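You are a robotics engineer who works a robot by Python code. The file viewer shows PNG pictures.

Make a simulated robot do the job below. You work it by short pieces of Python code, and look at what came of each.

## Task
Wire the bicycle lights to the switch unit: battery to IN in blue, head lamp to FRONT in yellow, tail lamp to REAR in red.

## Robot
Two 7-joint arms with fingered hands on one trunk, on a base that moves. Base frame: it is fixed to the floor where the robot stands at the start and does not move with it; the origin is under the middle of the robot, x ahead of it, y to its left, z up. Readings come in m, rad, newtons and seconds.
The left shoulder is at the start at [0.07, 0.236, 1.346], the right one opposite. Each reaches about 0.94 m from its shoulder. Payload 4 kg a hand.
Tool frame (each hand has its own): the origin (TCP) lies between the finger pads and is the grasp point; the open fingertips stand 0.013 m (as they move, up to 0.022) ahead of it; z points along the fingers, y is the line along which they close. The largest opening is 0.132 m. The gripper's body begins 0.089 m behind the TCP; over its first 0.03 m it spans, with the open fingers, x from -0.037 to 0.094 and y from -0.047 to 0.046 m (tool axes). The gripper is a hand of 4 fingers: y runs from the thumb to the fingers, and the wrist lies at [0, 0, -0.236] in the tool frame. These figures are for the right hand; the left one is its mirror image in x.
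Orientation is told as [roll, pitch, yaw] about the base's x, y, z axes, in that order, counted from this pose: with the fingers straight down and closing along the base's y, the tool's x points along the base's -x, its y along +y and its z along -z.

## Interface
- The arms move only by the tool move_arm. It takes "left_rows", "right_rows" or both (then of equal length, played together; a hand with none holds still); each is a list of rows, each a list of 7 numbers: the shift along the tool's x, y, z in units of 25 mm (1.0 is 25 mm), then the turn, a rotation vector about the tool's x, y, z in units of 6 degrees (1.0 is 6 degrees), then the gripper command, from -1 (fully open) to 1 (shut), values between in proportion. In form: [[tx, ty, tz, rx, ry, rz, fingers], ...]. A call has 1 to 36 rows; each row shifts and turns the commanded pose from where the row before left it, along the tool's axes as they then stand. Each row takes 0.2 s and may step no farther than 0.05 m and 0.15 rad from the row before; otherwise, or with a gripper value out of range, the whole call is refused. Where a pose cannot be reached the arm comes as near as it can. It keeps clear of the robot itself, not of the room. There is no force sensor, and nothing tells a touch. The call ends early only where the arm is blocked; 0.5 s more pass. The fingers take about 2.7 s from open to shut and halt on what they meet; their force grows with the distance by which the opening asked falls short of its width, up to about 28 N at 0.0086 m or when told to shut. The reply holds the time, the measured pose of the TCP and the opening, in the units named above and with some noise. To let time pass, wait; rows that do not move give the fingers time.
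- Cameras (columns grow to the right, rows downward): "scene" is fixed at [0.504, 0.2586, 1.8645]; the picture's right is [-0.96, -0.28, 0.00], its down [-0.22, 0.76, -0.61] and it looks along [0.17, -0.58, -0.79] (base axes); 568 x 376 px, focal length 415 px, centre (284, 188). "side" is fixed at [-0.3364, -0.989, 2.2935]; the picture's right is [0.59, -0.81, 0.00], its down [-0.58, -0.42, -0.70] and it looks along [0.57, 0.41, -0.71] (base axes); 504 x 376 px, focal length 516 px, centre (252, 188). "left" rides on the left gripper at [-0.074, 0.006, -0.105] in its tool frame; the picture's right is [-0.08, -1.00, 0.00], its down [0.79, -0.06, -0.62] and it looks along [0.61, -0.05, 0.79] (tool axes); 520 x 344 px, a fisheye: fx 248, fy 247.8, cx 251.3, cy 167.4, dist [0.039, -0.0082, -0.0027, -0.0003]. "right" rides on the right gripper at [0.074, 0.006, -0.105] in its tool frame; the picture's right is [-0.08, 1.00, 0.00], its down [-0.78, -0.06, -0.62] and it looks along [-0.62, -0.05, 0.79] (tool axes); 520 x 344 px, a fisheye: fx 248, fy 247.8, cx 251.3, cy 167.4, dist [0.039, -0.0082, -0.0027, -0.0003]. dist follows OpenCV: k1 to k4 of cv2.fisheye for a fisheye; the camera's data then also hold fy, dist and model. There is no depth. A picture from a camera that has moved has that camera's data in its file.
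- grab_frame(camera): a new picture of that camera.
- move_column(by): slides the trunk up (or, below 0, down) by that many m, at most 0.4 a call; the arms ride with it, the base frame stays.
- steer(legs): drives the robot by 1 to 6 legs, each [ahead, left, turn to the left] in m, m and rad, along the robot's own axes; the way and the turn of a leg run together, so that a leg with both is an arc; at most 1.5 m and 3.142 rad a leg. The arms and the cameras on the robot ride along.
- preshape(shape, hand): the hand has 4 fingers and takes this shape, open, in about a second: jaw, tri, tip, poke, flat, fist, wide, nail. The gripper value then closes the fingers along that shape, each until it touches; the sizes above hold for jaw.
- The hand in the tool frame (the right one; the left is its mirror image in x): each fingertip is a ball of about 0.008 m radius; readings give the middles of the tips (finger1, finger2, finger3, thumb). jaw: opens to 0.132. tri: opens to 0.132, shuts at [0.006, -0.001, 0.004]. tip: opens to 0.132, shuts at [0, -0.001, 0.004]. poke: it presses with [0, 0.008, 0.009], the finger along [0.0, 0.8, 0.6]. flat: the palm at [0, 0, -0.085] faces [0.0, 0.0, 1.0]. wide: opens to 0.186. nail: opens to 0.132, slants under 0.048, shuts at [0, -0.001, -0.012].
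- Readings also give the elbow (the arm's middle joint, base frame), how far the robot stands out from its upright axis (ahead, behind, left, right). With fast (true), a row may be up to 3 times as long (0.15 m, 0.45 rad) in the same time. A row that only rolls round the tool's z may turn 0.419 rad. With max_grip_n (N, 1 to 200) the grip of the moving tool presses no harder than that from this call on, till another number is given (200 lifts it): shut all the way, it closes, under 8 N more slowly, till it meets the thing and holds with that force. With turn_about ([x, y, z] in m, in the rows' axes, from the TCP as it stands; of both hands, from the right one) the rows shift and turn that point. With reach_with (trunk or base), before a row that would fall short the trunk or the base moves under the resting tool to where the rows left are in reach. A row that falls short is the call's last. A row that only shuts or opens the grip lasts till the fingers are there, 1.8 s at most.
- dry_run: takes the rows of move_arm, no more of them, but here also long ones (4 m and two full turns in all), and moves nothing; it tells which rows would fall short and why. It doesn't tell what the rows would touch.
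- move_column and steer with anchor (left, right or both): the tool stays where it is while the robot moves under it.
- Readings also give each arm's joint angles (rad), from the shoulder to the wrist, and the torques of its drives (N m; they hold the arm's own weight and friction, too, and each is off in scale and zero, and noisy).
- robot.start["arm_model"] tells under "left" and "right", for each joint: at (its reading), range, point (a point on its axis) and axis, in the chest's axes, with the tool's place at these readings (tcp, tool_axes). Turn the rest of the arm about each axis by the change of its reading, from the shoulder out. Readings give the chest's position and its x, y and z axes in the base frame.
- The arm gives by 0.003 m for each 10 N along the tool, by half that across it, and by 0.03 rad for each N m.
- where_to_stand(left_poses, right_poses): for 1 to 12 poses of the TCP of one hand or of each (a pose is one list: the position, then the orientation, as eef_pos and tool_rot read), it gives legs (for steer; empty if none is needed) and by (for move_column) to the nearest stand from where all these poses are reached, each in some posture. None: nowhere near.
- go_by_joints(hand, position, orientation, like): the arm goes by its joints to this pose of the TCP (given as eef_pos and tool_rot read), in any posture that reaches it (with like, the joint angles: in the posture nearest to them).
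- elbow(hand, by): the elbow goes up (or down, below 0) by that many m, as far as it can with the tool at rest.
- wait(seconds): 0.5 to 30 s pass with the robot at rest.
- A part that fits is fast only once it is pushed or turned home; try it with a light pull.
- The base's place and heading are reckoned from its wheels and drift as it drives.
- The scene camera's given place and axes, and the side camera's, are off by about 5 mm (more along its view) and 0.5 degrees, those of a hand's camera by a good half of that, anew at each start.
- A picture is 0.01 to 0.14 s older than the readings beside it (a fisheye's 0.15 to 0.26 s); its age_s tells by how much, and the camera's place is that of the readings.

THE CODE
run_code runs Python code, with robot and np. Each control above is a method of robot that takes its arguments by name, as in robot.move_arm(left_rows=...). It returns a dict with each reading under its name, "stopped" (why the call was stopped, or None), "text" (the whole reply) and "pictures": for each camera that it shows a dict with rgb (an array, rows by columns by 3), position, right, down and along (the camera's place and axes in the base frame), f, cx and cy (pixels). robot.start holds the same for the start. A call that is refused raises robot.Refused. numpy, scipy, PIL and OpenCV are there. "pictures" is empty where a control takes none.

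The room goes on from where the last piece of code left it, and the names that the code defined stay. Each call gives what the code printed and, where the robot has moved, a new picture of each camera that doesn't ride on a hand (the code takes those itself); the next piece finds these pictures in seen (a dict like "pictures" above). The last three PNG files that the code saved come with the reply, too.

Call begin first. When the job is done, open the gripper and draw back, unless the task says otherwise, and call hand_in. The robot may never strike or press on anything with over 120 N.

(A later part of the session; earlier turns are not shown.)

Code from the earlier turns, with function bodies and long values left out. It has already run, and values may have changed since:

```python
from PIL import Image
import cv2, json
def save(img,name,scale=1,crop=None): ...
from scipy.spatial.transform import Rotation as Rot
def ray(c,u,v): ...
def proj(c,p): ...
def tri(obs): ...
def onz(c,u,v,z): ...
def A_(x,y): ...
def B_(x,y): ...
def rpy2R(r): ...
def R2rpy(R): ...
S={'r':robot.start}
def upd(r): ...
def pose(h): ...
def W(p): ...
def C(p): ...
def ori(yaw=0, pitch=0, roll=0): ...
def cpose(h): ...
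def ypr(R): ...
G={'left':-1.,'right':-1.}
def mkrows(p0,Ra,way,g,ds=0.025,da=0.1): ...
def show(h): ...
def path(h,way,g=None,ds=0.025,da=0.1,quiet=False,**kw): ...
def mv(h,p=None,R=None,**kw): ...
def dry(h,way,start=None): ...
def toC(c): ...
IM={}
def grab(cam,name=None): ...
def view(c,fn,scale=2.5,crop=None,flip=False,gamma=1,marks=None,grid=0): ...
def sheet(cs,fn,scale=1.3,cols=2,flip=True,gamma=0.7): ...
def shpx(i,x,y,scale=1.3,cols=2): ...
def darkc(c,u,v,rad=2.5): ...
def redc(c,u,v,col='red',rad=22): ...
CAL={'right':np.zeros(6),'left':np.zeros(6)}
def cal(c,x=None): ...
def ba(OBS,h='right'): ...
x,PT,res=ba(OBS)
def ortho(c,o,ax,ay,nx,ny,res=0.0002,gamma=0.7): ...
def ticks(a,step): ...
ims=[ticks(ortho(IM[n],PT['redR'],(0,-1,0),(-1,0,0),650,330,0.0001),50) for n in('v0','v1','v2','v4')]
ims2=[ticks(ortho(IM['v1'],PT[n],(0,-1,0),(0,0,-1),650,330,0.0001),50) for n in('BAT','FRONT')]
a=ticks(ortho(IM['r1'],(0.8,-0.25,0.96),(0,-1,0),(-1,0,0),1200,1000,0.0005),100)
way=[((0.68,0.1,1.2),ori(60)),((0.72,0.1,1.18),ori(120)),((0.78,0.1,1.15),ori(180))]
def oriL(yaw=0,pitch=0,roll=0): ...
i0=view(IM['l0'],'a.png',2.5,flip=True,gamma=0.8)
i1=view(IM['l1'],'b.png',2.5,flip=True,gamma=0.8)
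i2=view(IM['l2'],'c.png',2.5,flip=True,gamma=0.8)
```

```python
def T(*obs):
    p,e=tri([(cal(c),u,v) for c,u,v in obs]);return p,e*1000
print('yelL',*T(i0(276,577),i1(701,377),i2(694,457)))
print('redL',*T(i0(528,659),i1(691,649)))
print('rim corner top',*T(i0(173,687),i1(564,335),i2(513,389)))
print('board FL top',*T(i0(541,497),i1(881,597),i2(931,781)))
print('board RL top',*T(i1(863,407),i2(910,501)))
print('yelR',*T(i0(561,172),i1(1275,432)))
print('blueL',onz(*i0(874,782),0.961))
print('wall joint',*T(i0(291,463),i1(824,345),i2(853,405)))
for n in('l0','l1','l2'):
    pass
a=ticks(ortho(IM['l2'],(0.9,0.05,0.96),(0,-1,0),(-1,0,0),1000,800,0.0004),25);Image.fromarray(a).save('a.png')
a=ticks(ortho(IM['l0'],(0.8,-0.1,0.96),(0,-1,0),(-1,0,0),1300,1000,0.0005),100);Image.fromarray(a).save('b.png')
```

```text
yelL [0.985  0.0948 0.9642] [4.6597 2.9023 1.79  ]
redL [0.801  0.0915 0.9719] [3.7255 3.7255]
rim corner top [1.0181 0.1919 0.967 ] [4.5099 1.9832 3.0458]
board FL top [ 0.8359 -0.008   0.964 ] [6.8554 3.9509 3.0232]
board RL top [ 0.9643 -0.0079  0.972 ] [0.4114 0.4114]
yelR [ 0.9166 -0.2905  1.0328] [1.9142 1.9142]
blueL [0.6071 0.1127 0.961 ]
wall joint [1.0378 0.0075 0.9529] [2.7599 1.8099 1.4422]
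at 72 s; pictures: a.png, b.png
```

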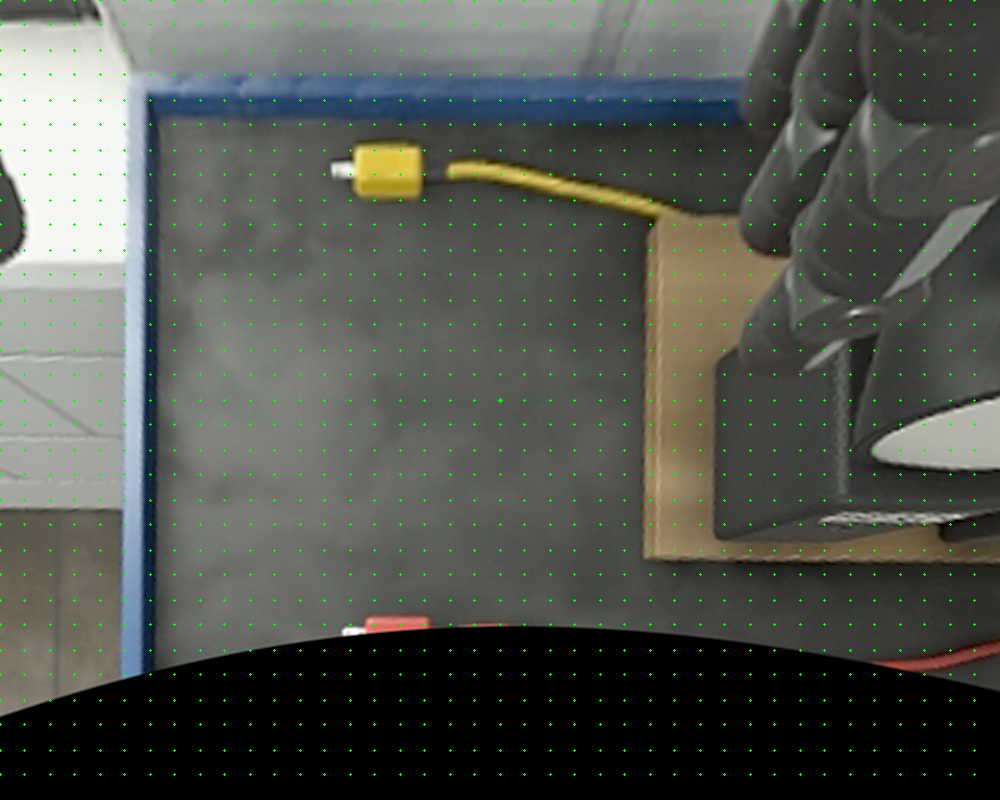

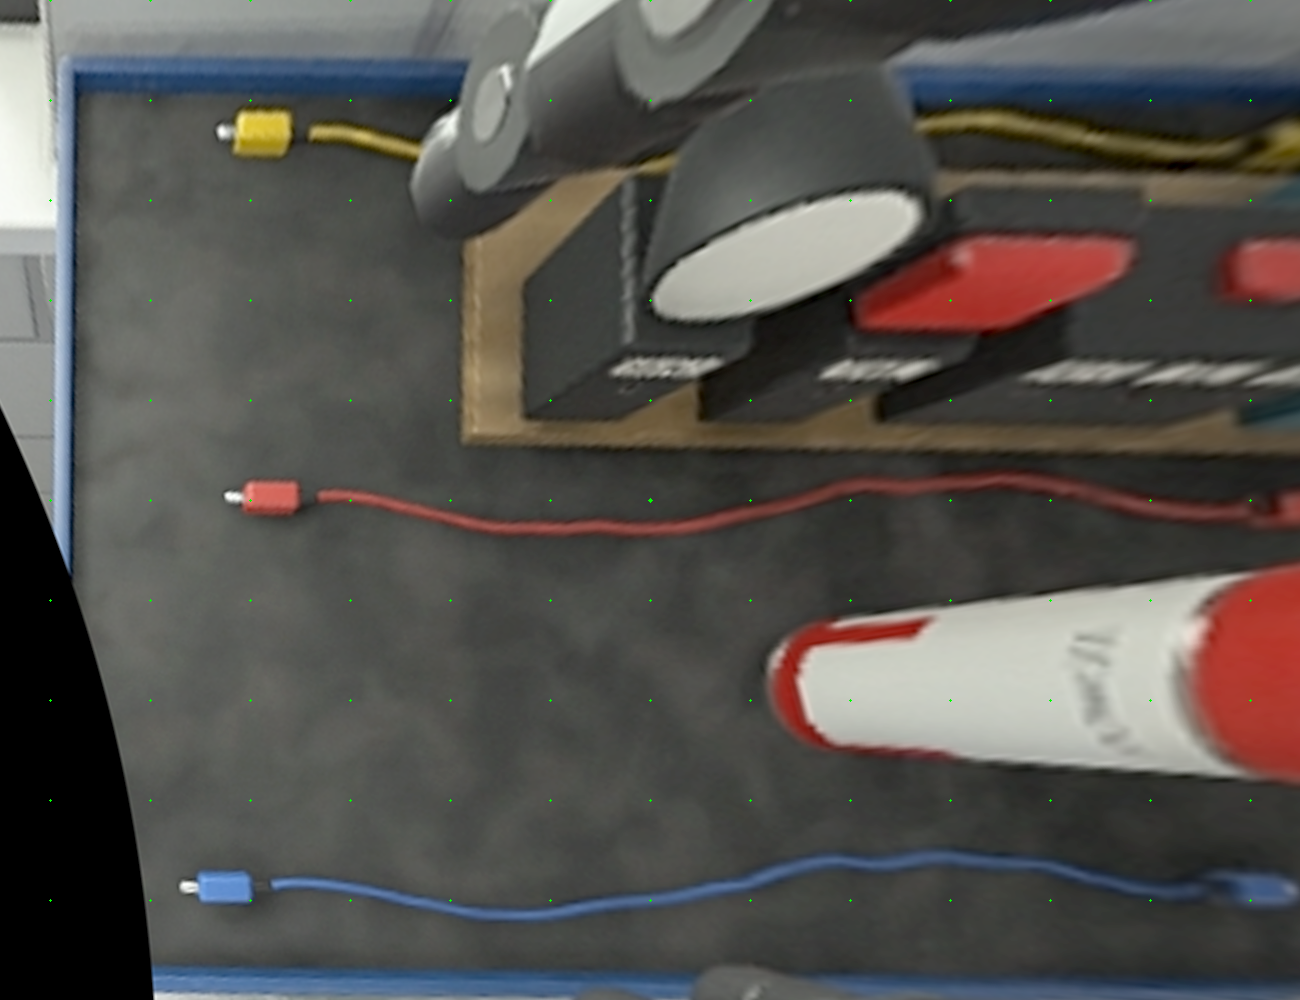

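```python
viewsL=[((0.84,0.1,1.07),oriL(0,30)),((0.82,0.1,1.08),oriL(-45,15)),((0.85,0.11,1.08),oriL(40,10)),((0.78,0.1,1.10),oriL(0,15,-20)),((0.72,0.1,1.08),oriL(-90,20)),((0.70,0.08,1.08),oriL(-30,35))]
dry('left',viewsL)
```

```text
every row is in reach
left fingertips at the last pose, as now bent (base frame): [[0.638, -0.112, 1.064], [0.651, -0.125, 1.078], [0.665, -0.138, 1.091], [0.752, -0.013, 1.078]]
at 72 s; pictures: scene, side
```

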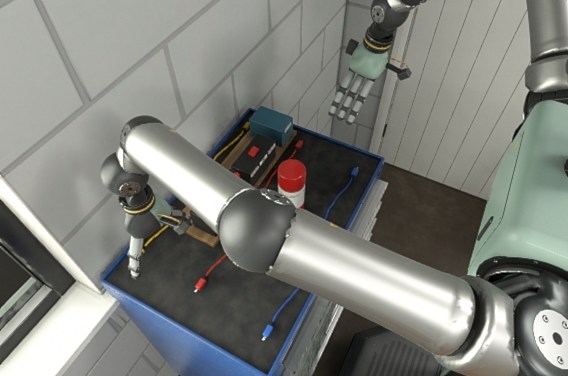

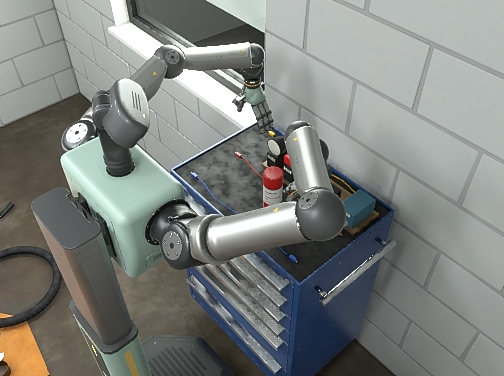

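```python
for i,vw in enumerate(viewsL):
    path('left',[vw],quiet=True);upd(robot.wait(seconds=0.6));c=grab('left','w%d'%i)
sheet([IM['w%d'%i] for i in range(6)],'a.png',gamma=0.9)
```

```text
left p [0.8368 0.1013 1.0702] ypr [179.8 -29.7   0. ] gap 0.1316 q [1.983, 0.742, -2.152, 1.812, -0.942, -0.225, 1.016] elb [0.508 0.308 1.44 ]
   err mm [-3.2  1.3  0.2] deg 0.33
at 92 s; pictures: scene, side, a.png
```

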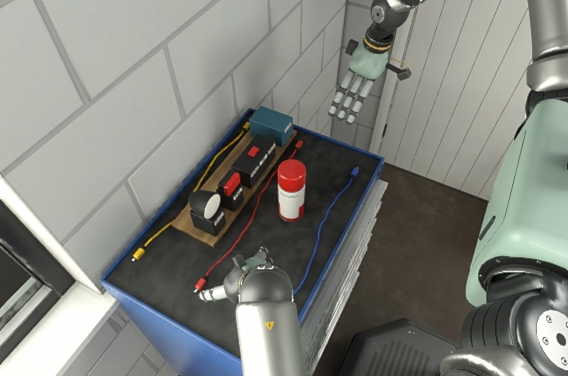

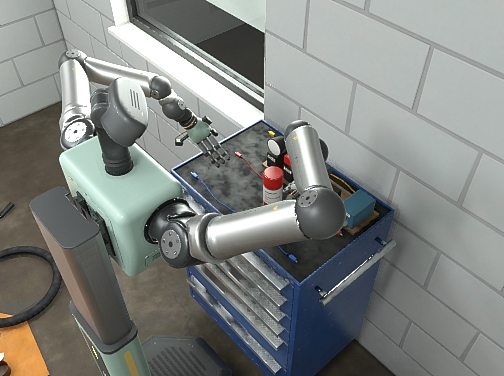

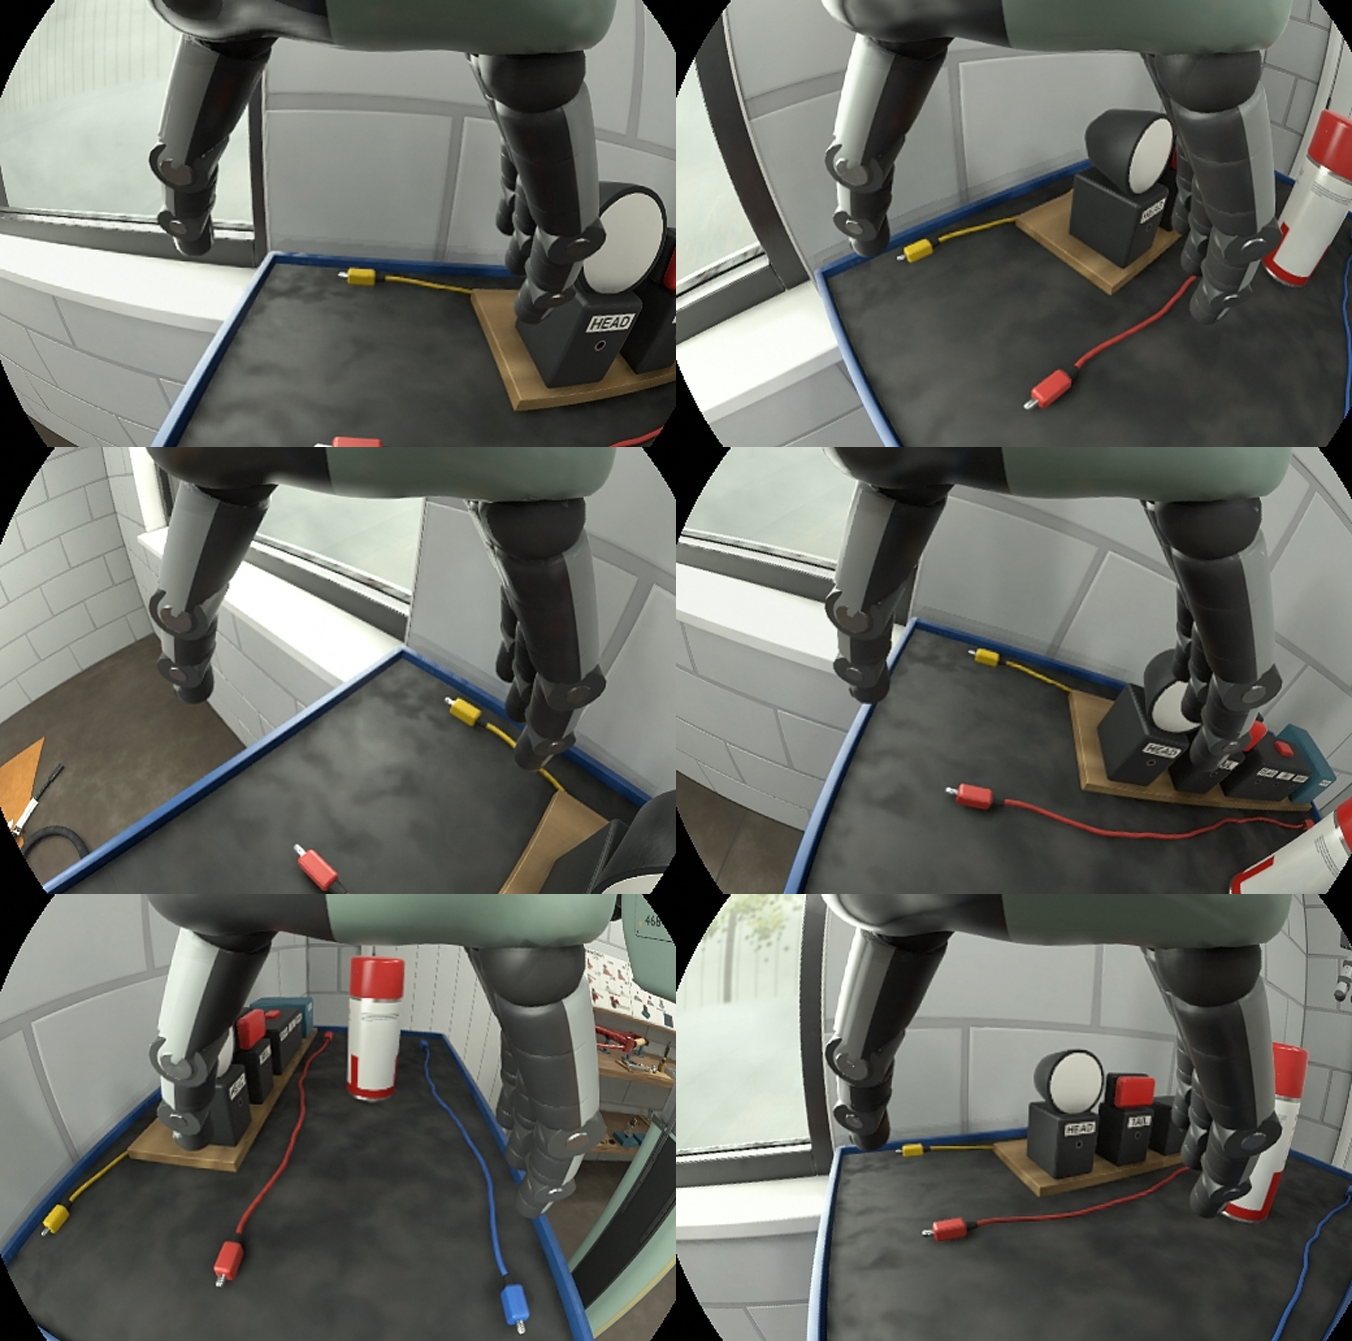

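```python
rawL={'yelL':[(362,276),(917,250),(465,711),(986,657),(56,1218),(912,1149)],
'redL':[None,(1051,387),(318,869),(974,797),(229,1260),(950,1229)],
'blueL':[None,None,None,None,(514,1305),None],
'HEAD':[(600,345),(1149,231),None,(1152,767),None,(1079,1146)],
'bFL':[(517,401),(1112,287),None,(1083,783),(236,1162),(1039,1189)],
'bRL':[(472,290),(1015,217),(558,789),(1070,690),(129,1151),(994,1143)]}
OL=[]
colof={'yelL':'yellow','redL':'red','blueL':'blue'}
for k,l in rawL.items():
    for i,xy in enumerate(l):
        if xy is None:continue
        c=IM['w%d'%i];u,v=shpx(i,*xy)
        if k in colof:u,v=redc(c,u,v,colof[k])
        elif k=='HEAD':u,v=darkc(c,u,v,1.2)
        OL.append((k,'w%d'%i,u,v))
for k,n,inv,xy in[('yelL','l0',i0,(276,577)),('yelL','l1',i1,(701,377)),('yelL','l2',i2,(694,457)),('redL','l0',i0,(528,659)),('redL','l1',i1,(691,649)),('blueL','l0',i0,(874,782)),('bFL','l0',i0,(541,497)),('bFL','l1',i1,(881,597)),('bFL','l2',i2,(931,781)),('bRL','l1',i1,(863,407)),('bRL','l2',i2,(910,501))]:
    c,u,v=inv(*xy)
    if k in colof:u,v=redc(c,u,v,colof[k])
    OL.append((k,n,u,v))
xl,PL,res=ba(OL,'left');print(PL)
for o,r in zip(OL,res):print(o[:2],r.round(2))
```

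```text
cal [-5.0148 -1.9774 -4.5135  3.2357  1.5376 -2.2408] sd [0.4357 0.5014 0.6823 1.5377 1.5345 1.6897]
rms px 0.8305945962343244
{'HEAD': array([ 0.8346, -0.0494,  1.0097]), 'bFL': array([ 0.8331, -0.0035,  0.9699]), 'bRL': array([ 0.9658, -0.0073,  0.9683]), 'blueL': array([0.61  , 0.1185, 0.9681]), 'redL': array([0.8045, 0.0941, 0.964 ]), 'yelL': array([0.9885, 0.0988, 0.9642])}
('yelL', 'w0') [-0.49 -0.3 ]
('yelL', 'w1') [-0.48  0.17]
('yelL', 'w2') [0.39 0.77]
('yelL', 'w3') [-0.19 -0.31]
('yelL', 'w4') [-0.59 -0.16]
('yelL', 'w5') [ 0.34 -0.15]
('redL', 'w1') [0.   1.19]
('redL', 'w2') [0.23 0.81]
('redL', 'w3') [-0.07  0.28]
('redL', 'w4') [-0.77 -0.08]
('redL', 'w5') [ 0.15 -0.87]
('blueL', 'w4') [0.05 0.03]
('HEAD', 'w0') [ 0.99 -2.69]
('HEAD', 'w1') [-1.64  3.4 ]
('HEAD', 'w3') [1.1  1.98]
('HEAD', 'w5') [-0.45 -0.25]
('bFL', 'w0') [-0.18  0.37]
('bFL', 'w1') [ 0.21 -0.27]
('bFL', 'w3') [-1.58 -0.07]
('bFL', 'w4') [ 0.91 -1.55]
('bFL', 'w5') [0.8  0.55]
('bRL', 'w0') [-0.09 -0.09]
('bRL', 'w1') [-0.67 -0.16]
('bRL', 'w2') [0.06 0.31]
('bRL', 'w3') [-1.08 -0.04]
('bRL', 'w4') [0.69 0.66]
('bRL', 'w5') [ 0.66 -0.92]
('yelL', 'l0') [0.38 0.45]
('yelL', 'l1') [ 0.19 -0.71]
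('yelL', 'l2') [0.38 0.78]
('redL', 'l0') [0.2  0.42]
('redL', 'l1') [ 0.16 -0.79]
('blueL', 'l0') [-0.06 -0.07]
('bFL', 'l0') [ 1.07 -0.5 ]
('bFL', 'l1') [-0.39 -1.28]
('bFL', 'l2') [-0.63 -0.72]
('bRL', 'l1') [ 0.14 -0.96]
('bRL', 'l2') [0.47 0.52]
at 92 s; pictures: none, as the robot has not moved
```

```python
OL2=[o for o in OL if o[0]!='HEAD']
xl,PL,res=ba(OL2,'left');print(PL);CAL['left']=xl
def tipov(c,h,fn,scale=5,crop=(170,90,330,200),extra=None):
    c=cal(c);p,R=c['poses'][h];tips=np.array(c.get('tips',S['r'][h+'_fingertips']))
    pts=[]
    for t in tips:
        q=p+R@t;d=q-c['position'];d/=np.linalg.norm(d);a=np.cross(d,[0,0,1.]);a/=np.linalg.norm(a);b=np.cross(d,a)
        pts+= [q+0.008*(np.cos(s)*a+np.sin(s)*b) for s in np.linspace(0,2*np.pi,13)[:-1]]
    return view(c,fn,scale,crop,flip=True,gamma=0.7,marks=pts)
for h in('left','right'):
    upd(robot.preshape(shape='tip',hand=h));G[h]=0.6
upd(robot.move_arm(left_rows=[[0,0,0,0,0,0,0.6]],right_rows=[[0,0,0,0,0,0,0.6]]));upd(robot.wait(seconds=1.5))
print(S['r']['left_fingertips'],S['r']['right_fingertips'])
tipov(grab('left'),'left','a.png',3,(40,60,480,260));tipov(grab('right'),'right','b.png',3,(60,60,500,260))
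```

```text
cal [-3.9211 -1.7108 -3.7923  4.1568 -3.1792 -4.2059] sd [0.4698 0.5085 0.7502 1.5647 1.6521 1.7324]
rms px 0.560194212657689
{'bFL': array([ 0.8332, -0.0033,  0.9692]), 'bRL': array([ 0.9657, -0.0068,  0.9671]), 'blueL': array([0.6109, 0.1189, 0.9692]), 'redL': array([0.8045, 0.0942, 0.9634]), 'yelL': array([0.9881, 0.0992, 0.9631])}
[[-0.023, 0.1021, -0.0108], [0.0002, 0.0212, 0.0053], [0.0226, 0.1016, -0.0112], [-0.0002, -0.0225, 0.0035]] [[0.0236, 0.1018, -0.0119], [0.0004, 0.0211, 0.0048], [-0.0232, 0.1015, -0.0108], [0.0011, -0.0232, 0.0036]]
at 98 s; pictures: scene, side, a.png, b.png
```

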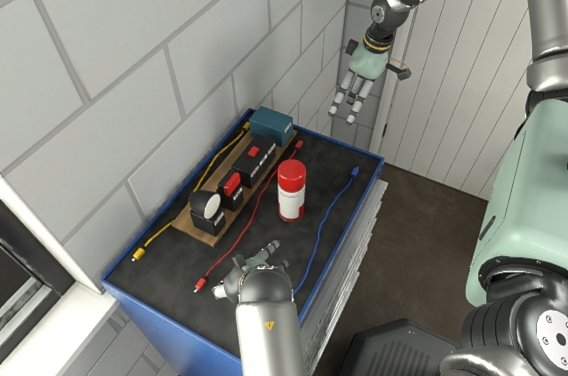

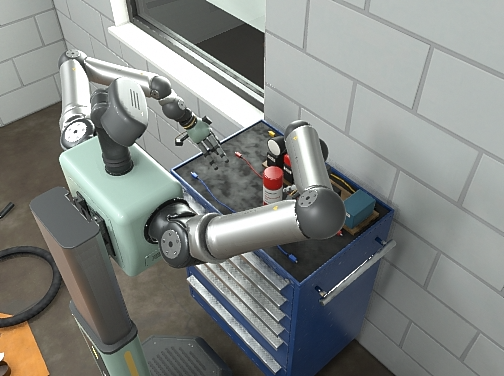

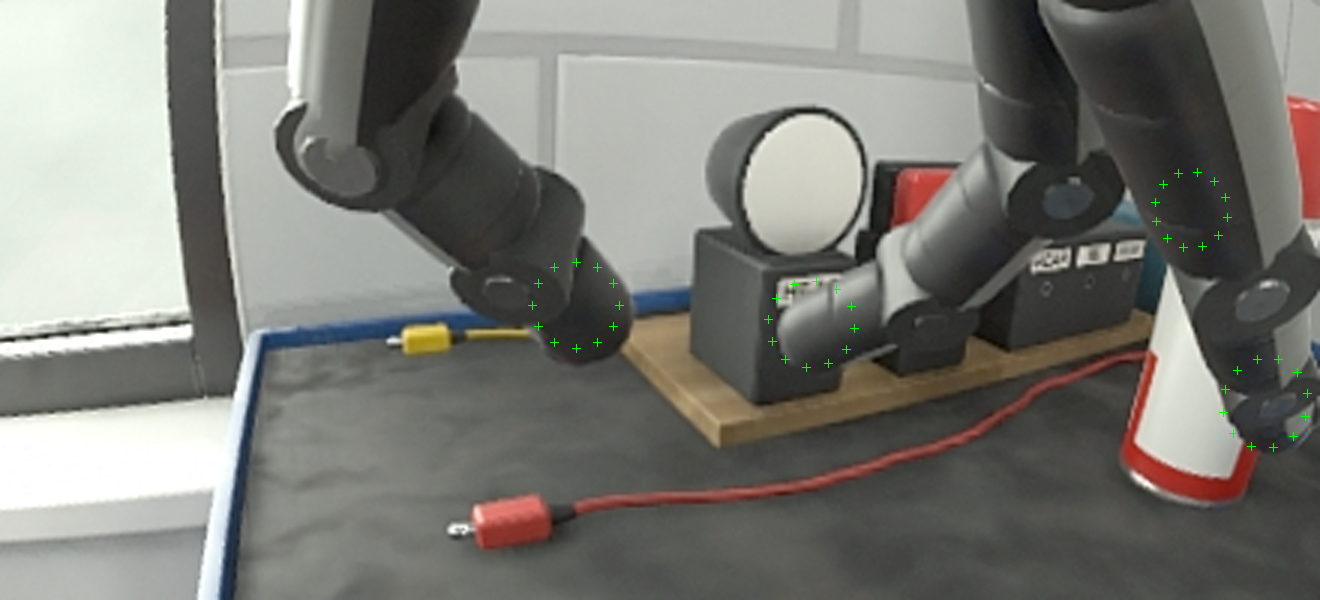

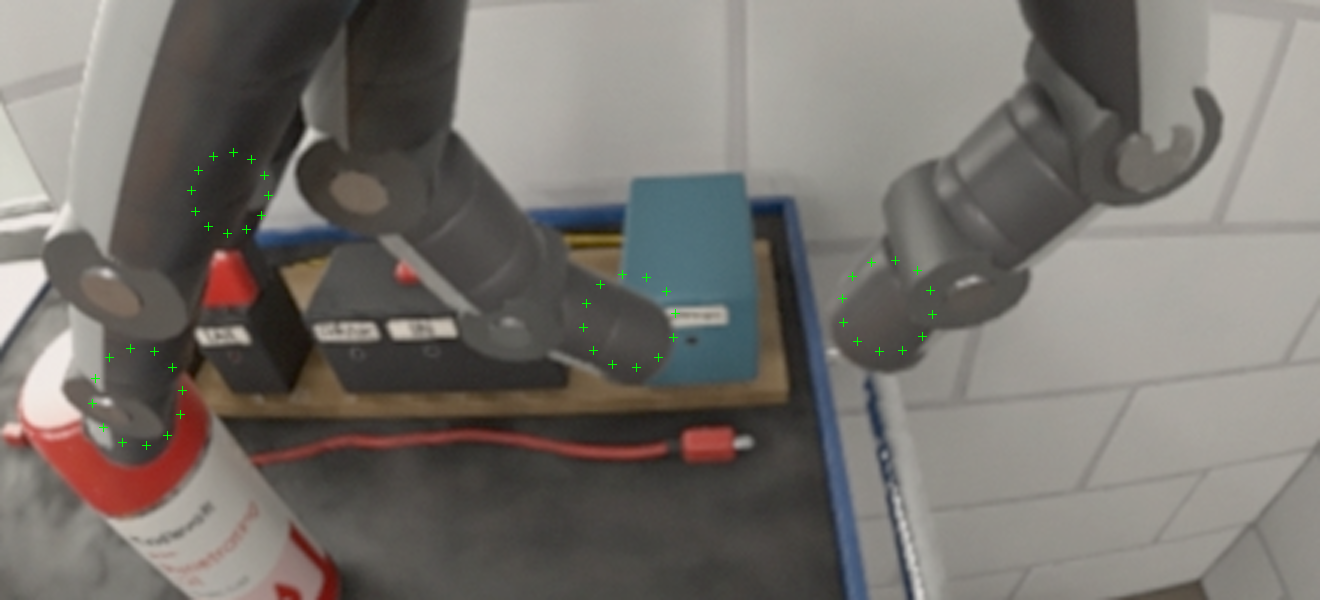

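```python
def sp(i,x,y): return (IM['w%d'%i],*shpx(i,x,y))
print('wall T',*T(sp(0,455,113),sp(1,953,57),sp(3,1102,546)))
print('wall edge',*T(sp(0,271,253),sp(2,404,647),sp(3,916,617),i1(564,335),i2(513,389)))
print('wall joint low',*T(sp(0,440,257),sp(1,966,204),i1(824,345),i2(853,405),sp(3,1042,659)))
PIN=np.array([0,-0.0008,0.004])
def tcp_for(pt,R,loc=PIN): return np.asarray(pt,float)-R@loc
R=oriL(0,20,-5)
print(R@np.array([[-0.023,0.102,-0.011],[0.023,0.102,-0.011],[0,0.024,0.005],[0,-0.025,0.0035]]).T)
dry('left',[(tcp_for((0.9,0.1,1.03),R),R),(tcp_for((1.0,0.095,1.0),R),R),(tcp_for((1.0,0.095,0.967),R),R)])
```

```text
wall T [1.0354 0.0155 1.1248] [1.893  3.7727 1.8879]
wall edge [1.0211 0.1973 0.9657] [2.4063 3.0292 2.3516 0.7685 1.9769]
wall joint low [1.0277 0.0166 0.9633] [6.7055 1.6094 3.678  2.0742 9.34  ]
[[-0.0284  0.0148  0.001   0.0019]
 [-0.1007 -0.1007 -0.0243  0.0246]
 [ 0.0108  0.0265 -0.0027 -0.0053]]
every row is in reach
left fingertips at the last pose, as now bent (base frame): [[0.947, -0.209, 0.982], [0.992, -0.138, 0.968], [0.989, -0.218, 0.998], [1.002, -0.095, 0.966]]
at 98 s; pictures: scene, side
```

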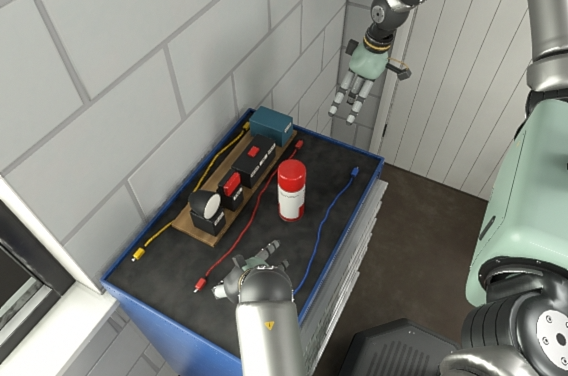

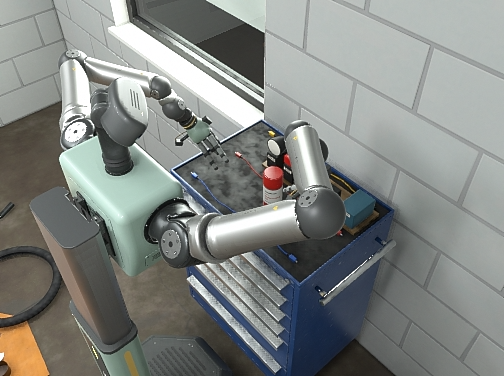

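```python
def tips(h):
    p,R=cpose(h);return p+np.array(S['r'][h+'_fingertips'])@R.T
def rel(h,d=(0,0,0),w=(0,0,0),g=None,n=None,about=None,**kw):
    # shift d (cabinet axes, m), turn w (cabinet axes, deg) about a point of the tool
    if g is not None:G[h]=g
    p,R=cpose(h);d=np.asarray(d,float);Rw=Rot.from_rotvec(np.radians(w)).as_matrix();R1=Rw@R
    p1=p+d
    if about is not None: p1=p+R@about+d-R1@about
    ds=0.025 if n is None else max(np.linalg.norm(p1-p)/n,1e-6)*1.0001
    rows=mkrows(p,R,[(p1,R1)],G[h],ds,0.1)
    return upd(robot.move_arm(**{h+'_rows':rows},**kw))
def grip(h,g,**kw):
    G[h]=g;return upd(robot.move_arm(**{h+'_rows':[[0,0,0,0,0,0,g]]},**kw))
Rh=oriL(0,20,-5)
grip('left',0.5)
path('left',[(tcp_for((0.80,0.135,1.06),Rh),Rh),(tcp_for((0.92,0.135,1.02),Rh),Rh),(tcp_for((0.92,0.135,0.978),Rh),Rh)])
z0=cpose('left')[0][2]
for i in range(9):
    rel('left',(0,0,-0.0015));p,R=cpose('left');t=tips('left')
    print(i,round((p[2]-z0+0.0015*(i+1))*1000,2),p,t[[1,3],2],S['r']['left_joint torques'][:4])
    if p[2]-z0+0.0015*(i+1)>0.0015:break
```

```text
left p [0.9182 0.1333 0.9819] ypr [179.9 -19.7   4.8] gap 0.0329 q [1.682, 0.581, -2.051, 1.171, -0.88, 0.106, 0.653] elb [0.554 0.258 1.362]
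   err mm [-0.4 -1.3  0.1] deg 0.37
0 -0.3 [0.918  0.1338 0.9801] [0.9778 0.9742] [22.45, 0.24, 9.43, -4.28]
1 -0.0 [0.9184 0.1334 0.9789] [0.9765 0.973 ] [22.37, 0.78, 9.56, -3.55]
2 0.7 [0.9177 0.1348 0.9781] [0.9757 0.9732] [21.0, 0.56, 9.05, -3.6]
3 1.7 [0.9178 0.1347 0.9776] [0.9752 0.9728] [20.26, 0.34, 7.87, -3.16]
at 105 s; pictures: scene, side
```

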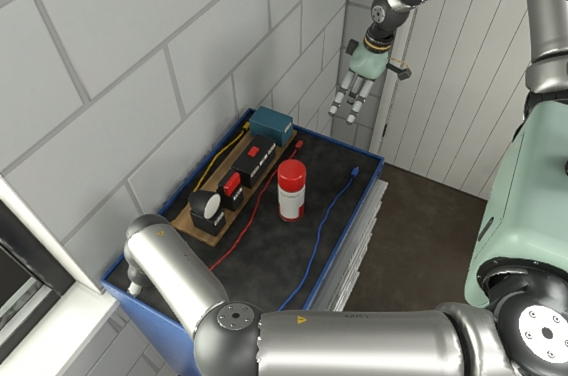

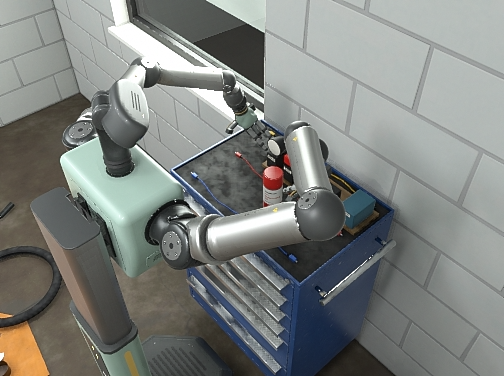

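```python
c=grab('left','t0');tipov(c,'left','a.png',2.5,None);print(tips('left'))
print(onz(cal(c),*redc(c,*proj(cal(c),PL['yelL']),'yellow'),0.963))
rel('left',(0,0,0.03))
c=grab('left','t1');view(c,'b.png',2.5,flip=True)
```

```text
[[0.8894 0.0339 0.9877]
 [0.919  0.1091 0.9752]
 [0.9321 0.0344 1.0036]
 [0.92   0.1604 0.9728]]
[0.9919 0.0954 0.963 ]
at 106 s; pictures: scene, side, a.png, b.png
```

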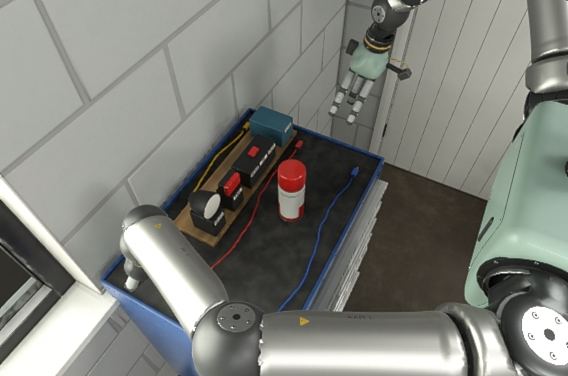

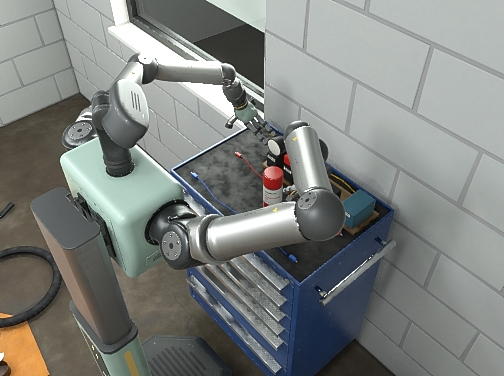

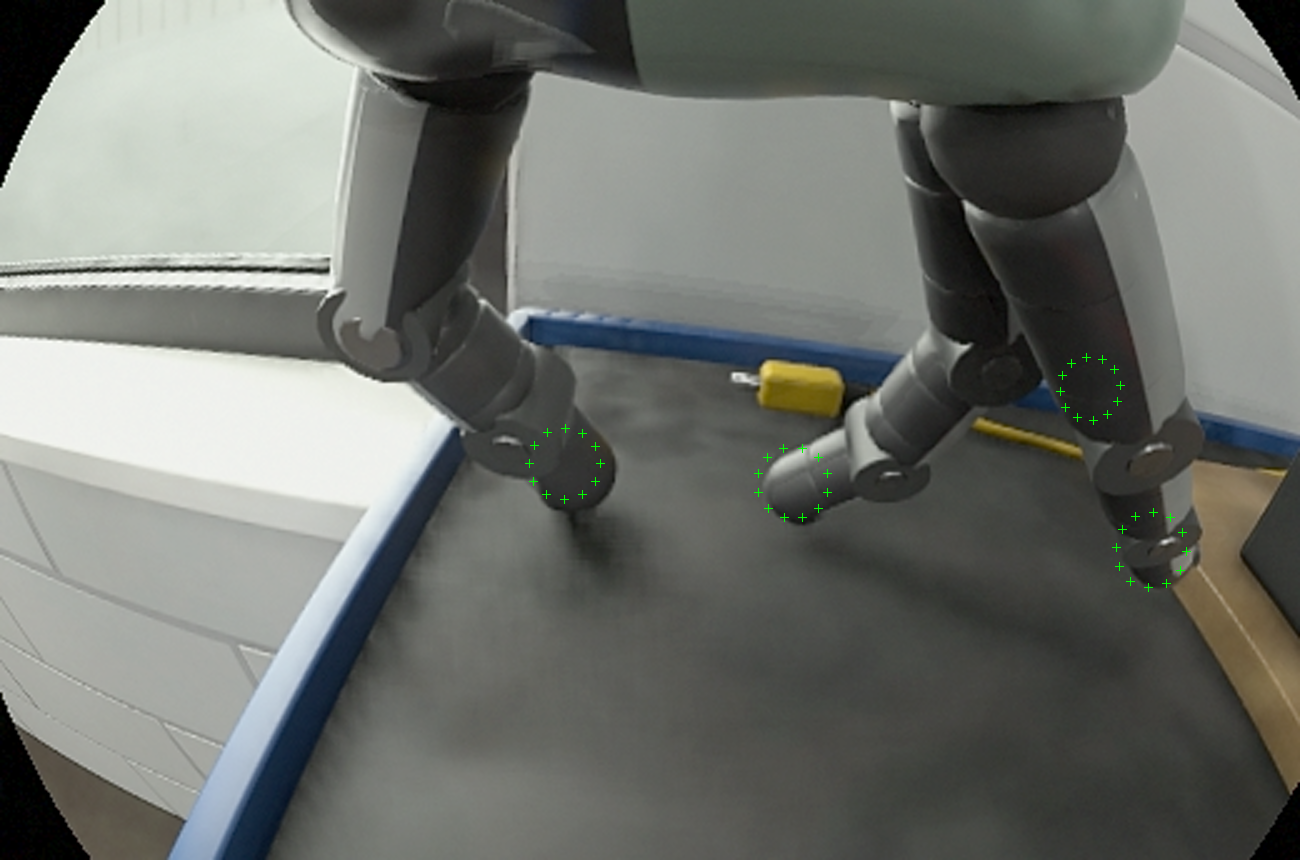

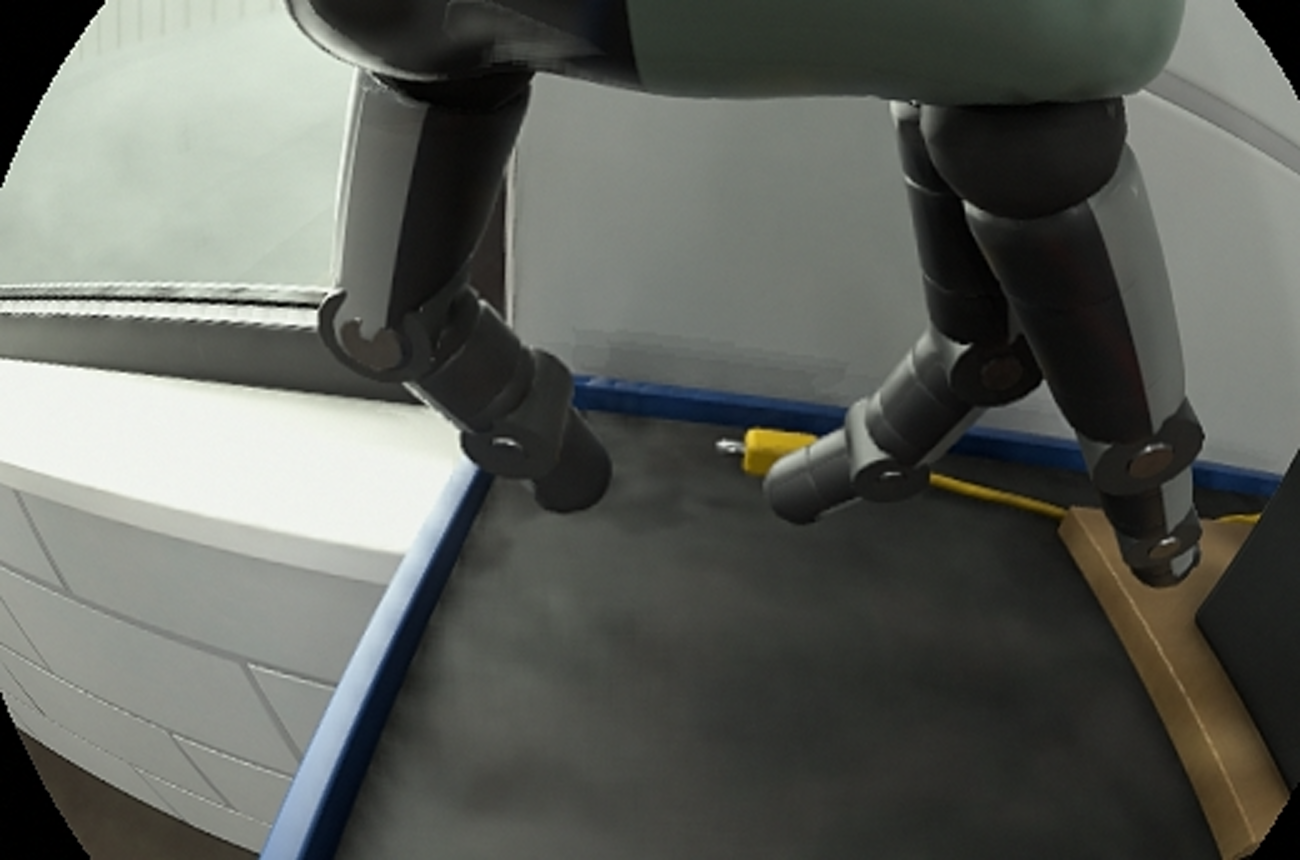

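```python
Rh=oriL(0,20,-2.5)
mv('left',tcp_for((0.955,0.099,1.005),Rh),Rh);upd(robot.wait(seconds=0.5));c=grab('left','t2')
mv('left',tcp_for((0.985,0.099,1.005),Rh),Rh);upd(robot.wait(seconds=0.5));c=grab('left','t3')
o=[]
for n in('t0','t2','t3'):
    c=cal(IM[n]);uv=redc(c,*proj(c,(0.987,0.097,0.965)),'yellow');o.append((c,*uv));print(n,onz(c,*uv,0.967))
print(tri(o))
view(IM['t3'],'a.png',2.5,flip=True)
a=ticks(ortho(IM['t3'],(0.99,0.1,0.967),(0,-1,0),(-1,0,0),900,500,0.0002),50);Image.fromarray(a).save('b.png')
```

```text
left p [0.9533 0.1004 1.009 ] ypr [-179.7  -20.1    2.8] gap 0.0328 q [1.7, 0.407, -2.063, 0.972, -0.941, 0.173, 0.665] elb [0.581 0.202 1.374]
   err mm [-0.3  2.1  0.2] deg 0.29
left p [0.9841 0.1006 1.0111] ypr [-179.9  -19.8    2.4] gap 0.0328 q [1.658, 0.267, -2.11, 0.689, -0.946, 0.309, 0.583] elb [0.594 0.161 1.356]
   err mm [0.4 2.2 2.3] deg 0.23
t0 [0.9838 0.0973 0.967 ]
t2 [0.9831 0.0983 0.967 ]
t3 [0.9817 0.0978 0.967 ]
(array([0.9804, 0.0981, 0.9688]), array([0.0001, 0.0004, 0.0004]))
at 109 s; pictures: scene, side, a.png, b.png
```

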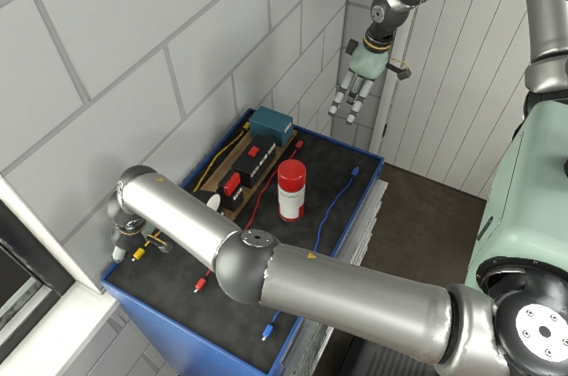

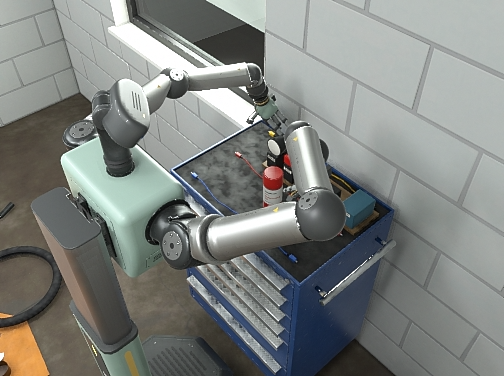

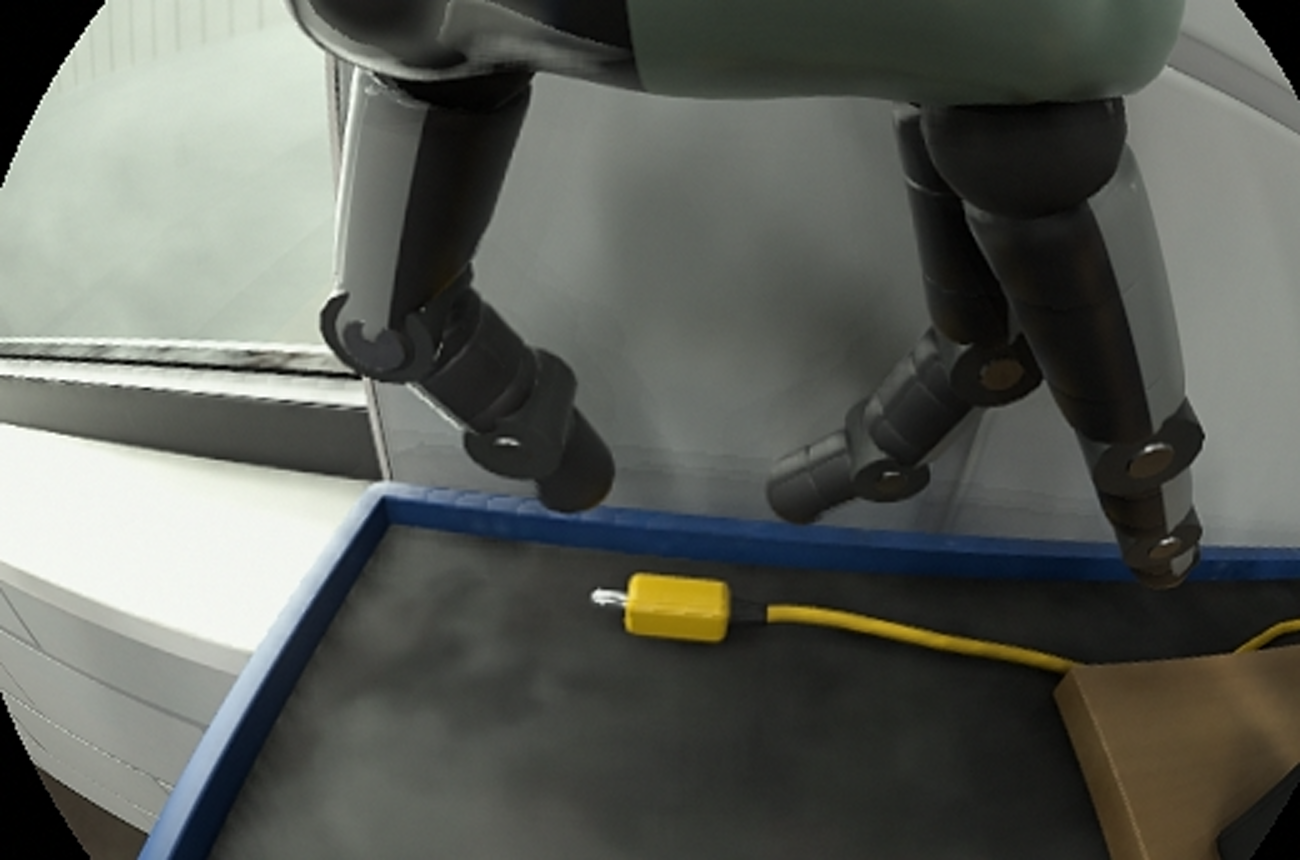

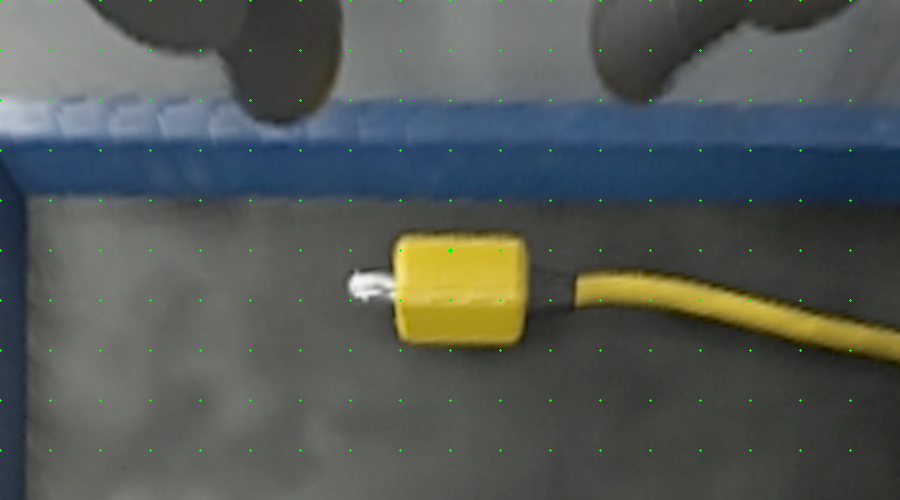

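```python
def pinch(h,loc=PIN):
    p,R=cpose(h);return p+R@loc
def goto(h,pt,R=None,loc=PIN,tol=0.0007,it=3,ds=0.012,ang=0.5):
    # closed-loop placing of a tool point
    if R is None:R=cpose(h)[1]
    for i in range(it):
        r=mv(h,tcp_for(pt,R,loc),R,quiet=True,ds=ds)
        e=pinch(h,loc)-pt;ea=np.degrees(Rot.from_matrix(cpose(h)[1].T@R).magnitude())
        if r.get('stopped') or (np.linalg.norm(e)<tol and ea<ang):break
    return e
print(goto('left',(0.993,0.097,0.990),Rh))
p0=pinch('left')
for i in range(5):
    rel('left',(0,0,-0.003));print(pinch('left'),tips('left')[[1,3],2],S['r']['left_joint torques'][:4])
    if pinch('left')[2]-p0[2]+0.003*(i+1)>0.002:break
c=grab('left','t4');view(c,'a.png',2.5,flip=True,gamma=0.7)
```

```text
[-0.      0.0007 -0.0007]
[0.9929 0.098  0.9872] [0.9875 0.9869] [25.41, 0.71, 5.99, -5.62]
[0.9933 0.0989 0.9833] [0.9836 0.983 ] [25.5, 0.79, 5.41, -6.11]
[0.9924 0.0979 0.9813] [0.9816 0.981 ] [25.46, 1.28, 5.3, -6.47]
[0.9937 0.0981 0.9793] [0.9796 0.979 ] [25.71, 0.45, 5.15, -6.17]
[0.9936 0.0991 0.9759] [0.9762 0.9756] [25.94, 0.91, 5.0, -6.52]
at 115 s; pictures: scene, side, a.png
```

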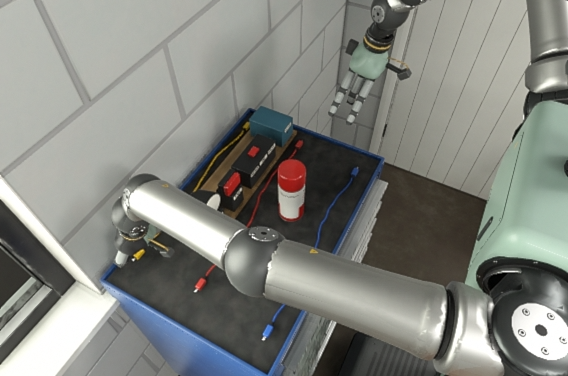

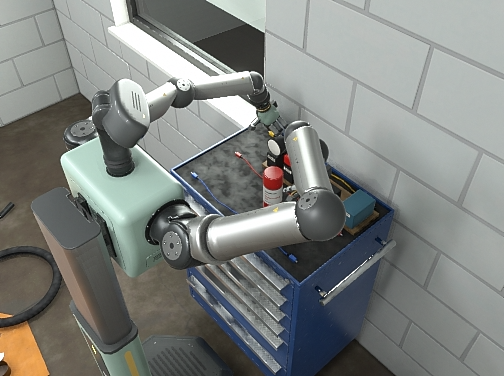

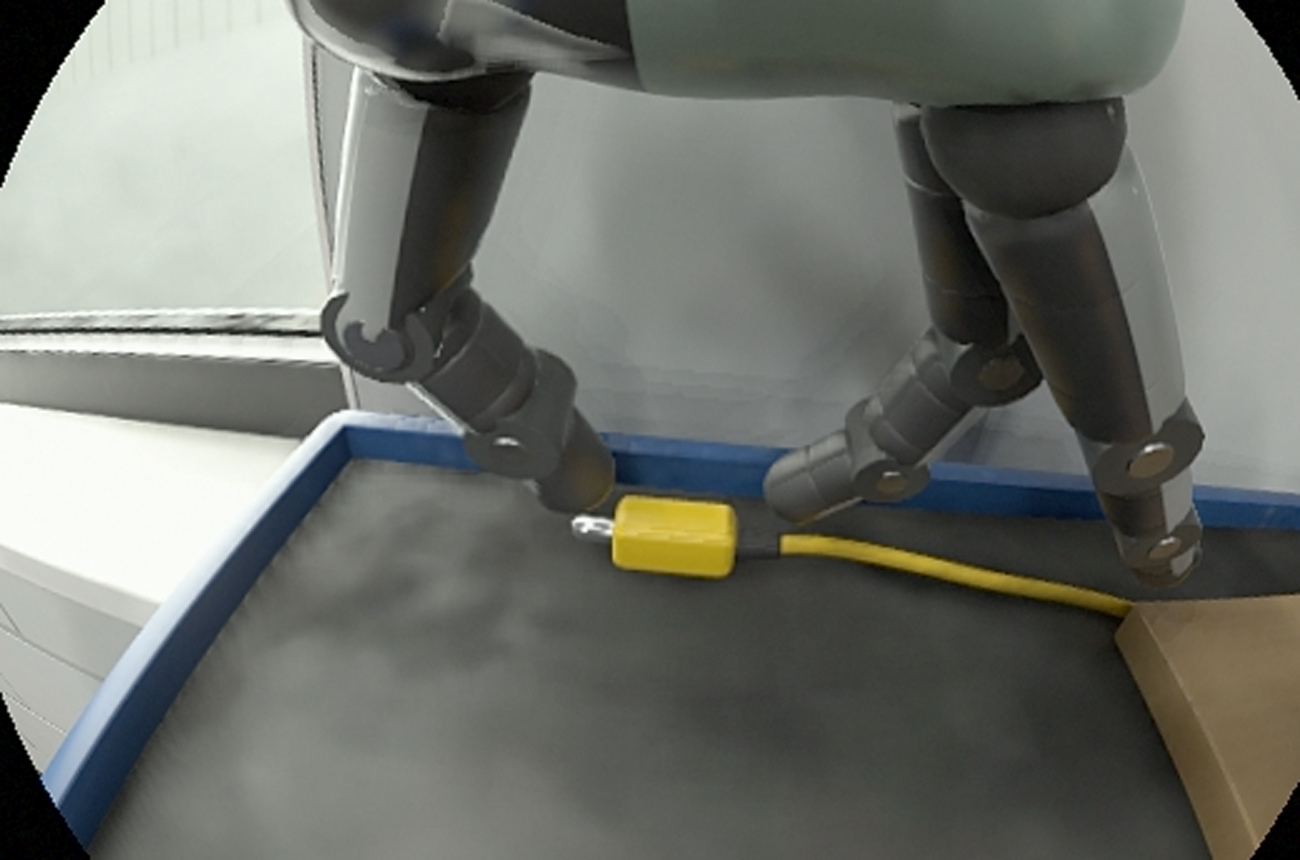

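```python
rel('left',(0,0,-0.0015));grip('left',0.64);print(pinch('left'),S['r']['left_finger_gap'])
rel('left',(-0.03,0.003,0),n=8);print(pinch('left'))
c=grab('left');view(c,'a.png',2.5,flip=True,gamma=0.7)
```

```text
[0.9939 0.0973 0.9737] 0.0241
[0.963  0.0992 0.9732]
at 120 s; pictures: scene, side, a.png
```

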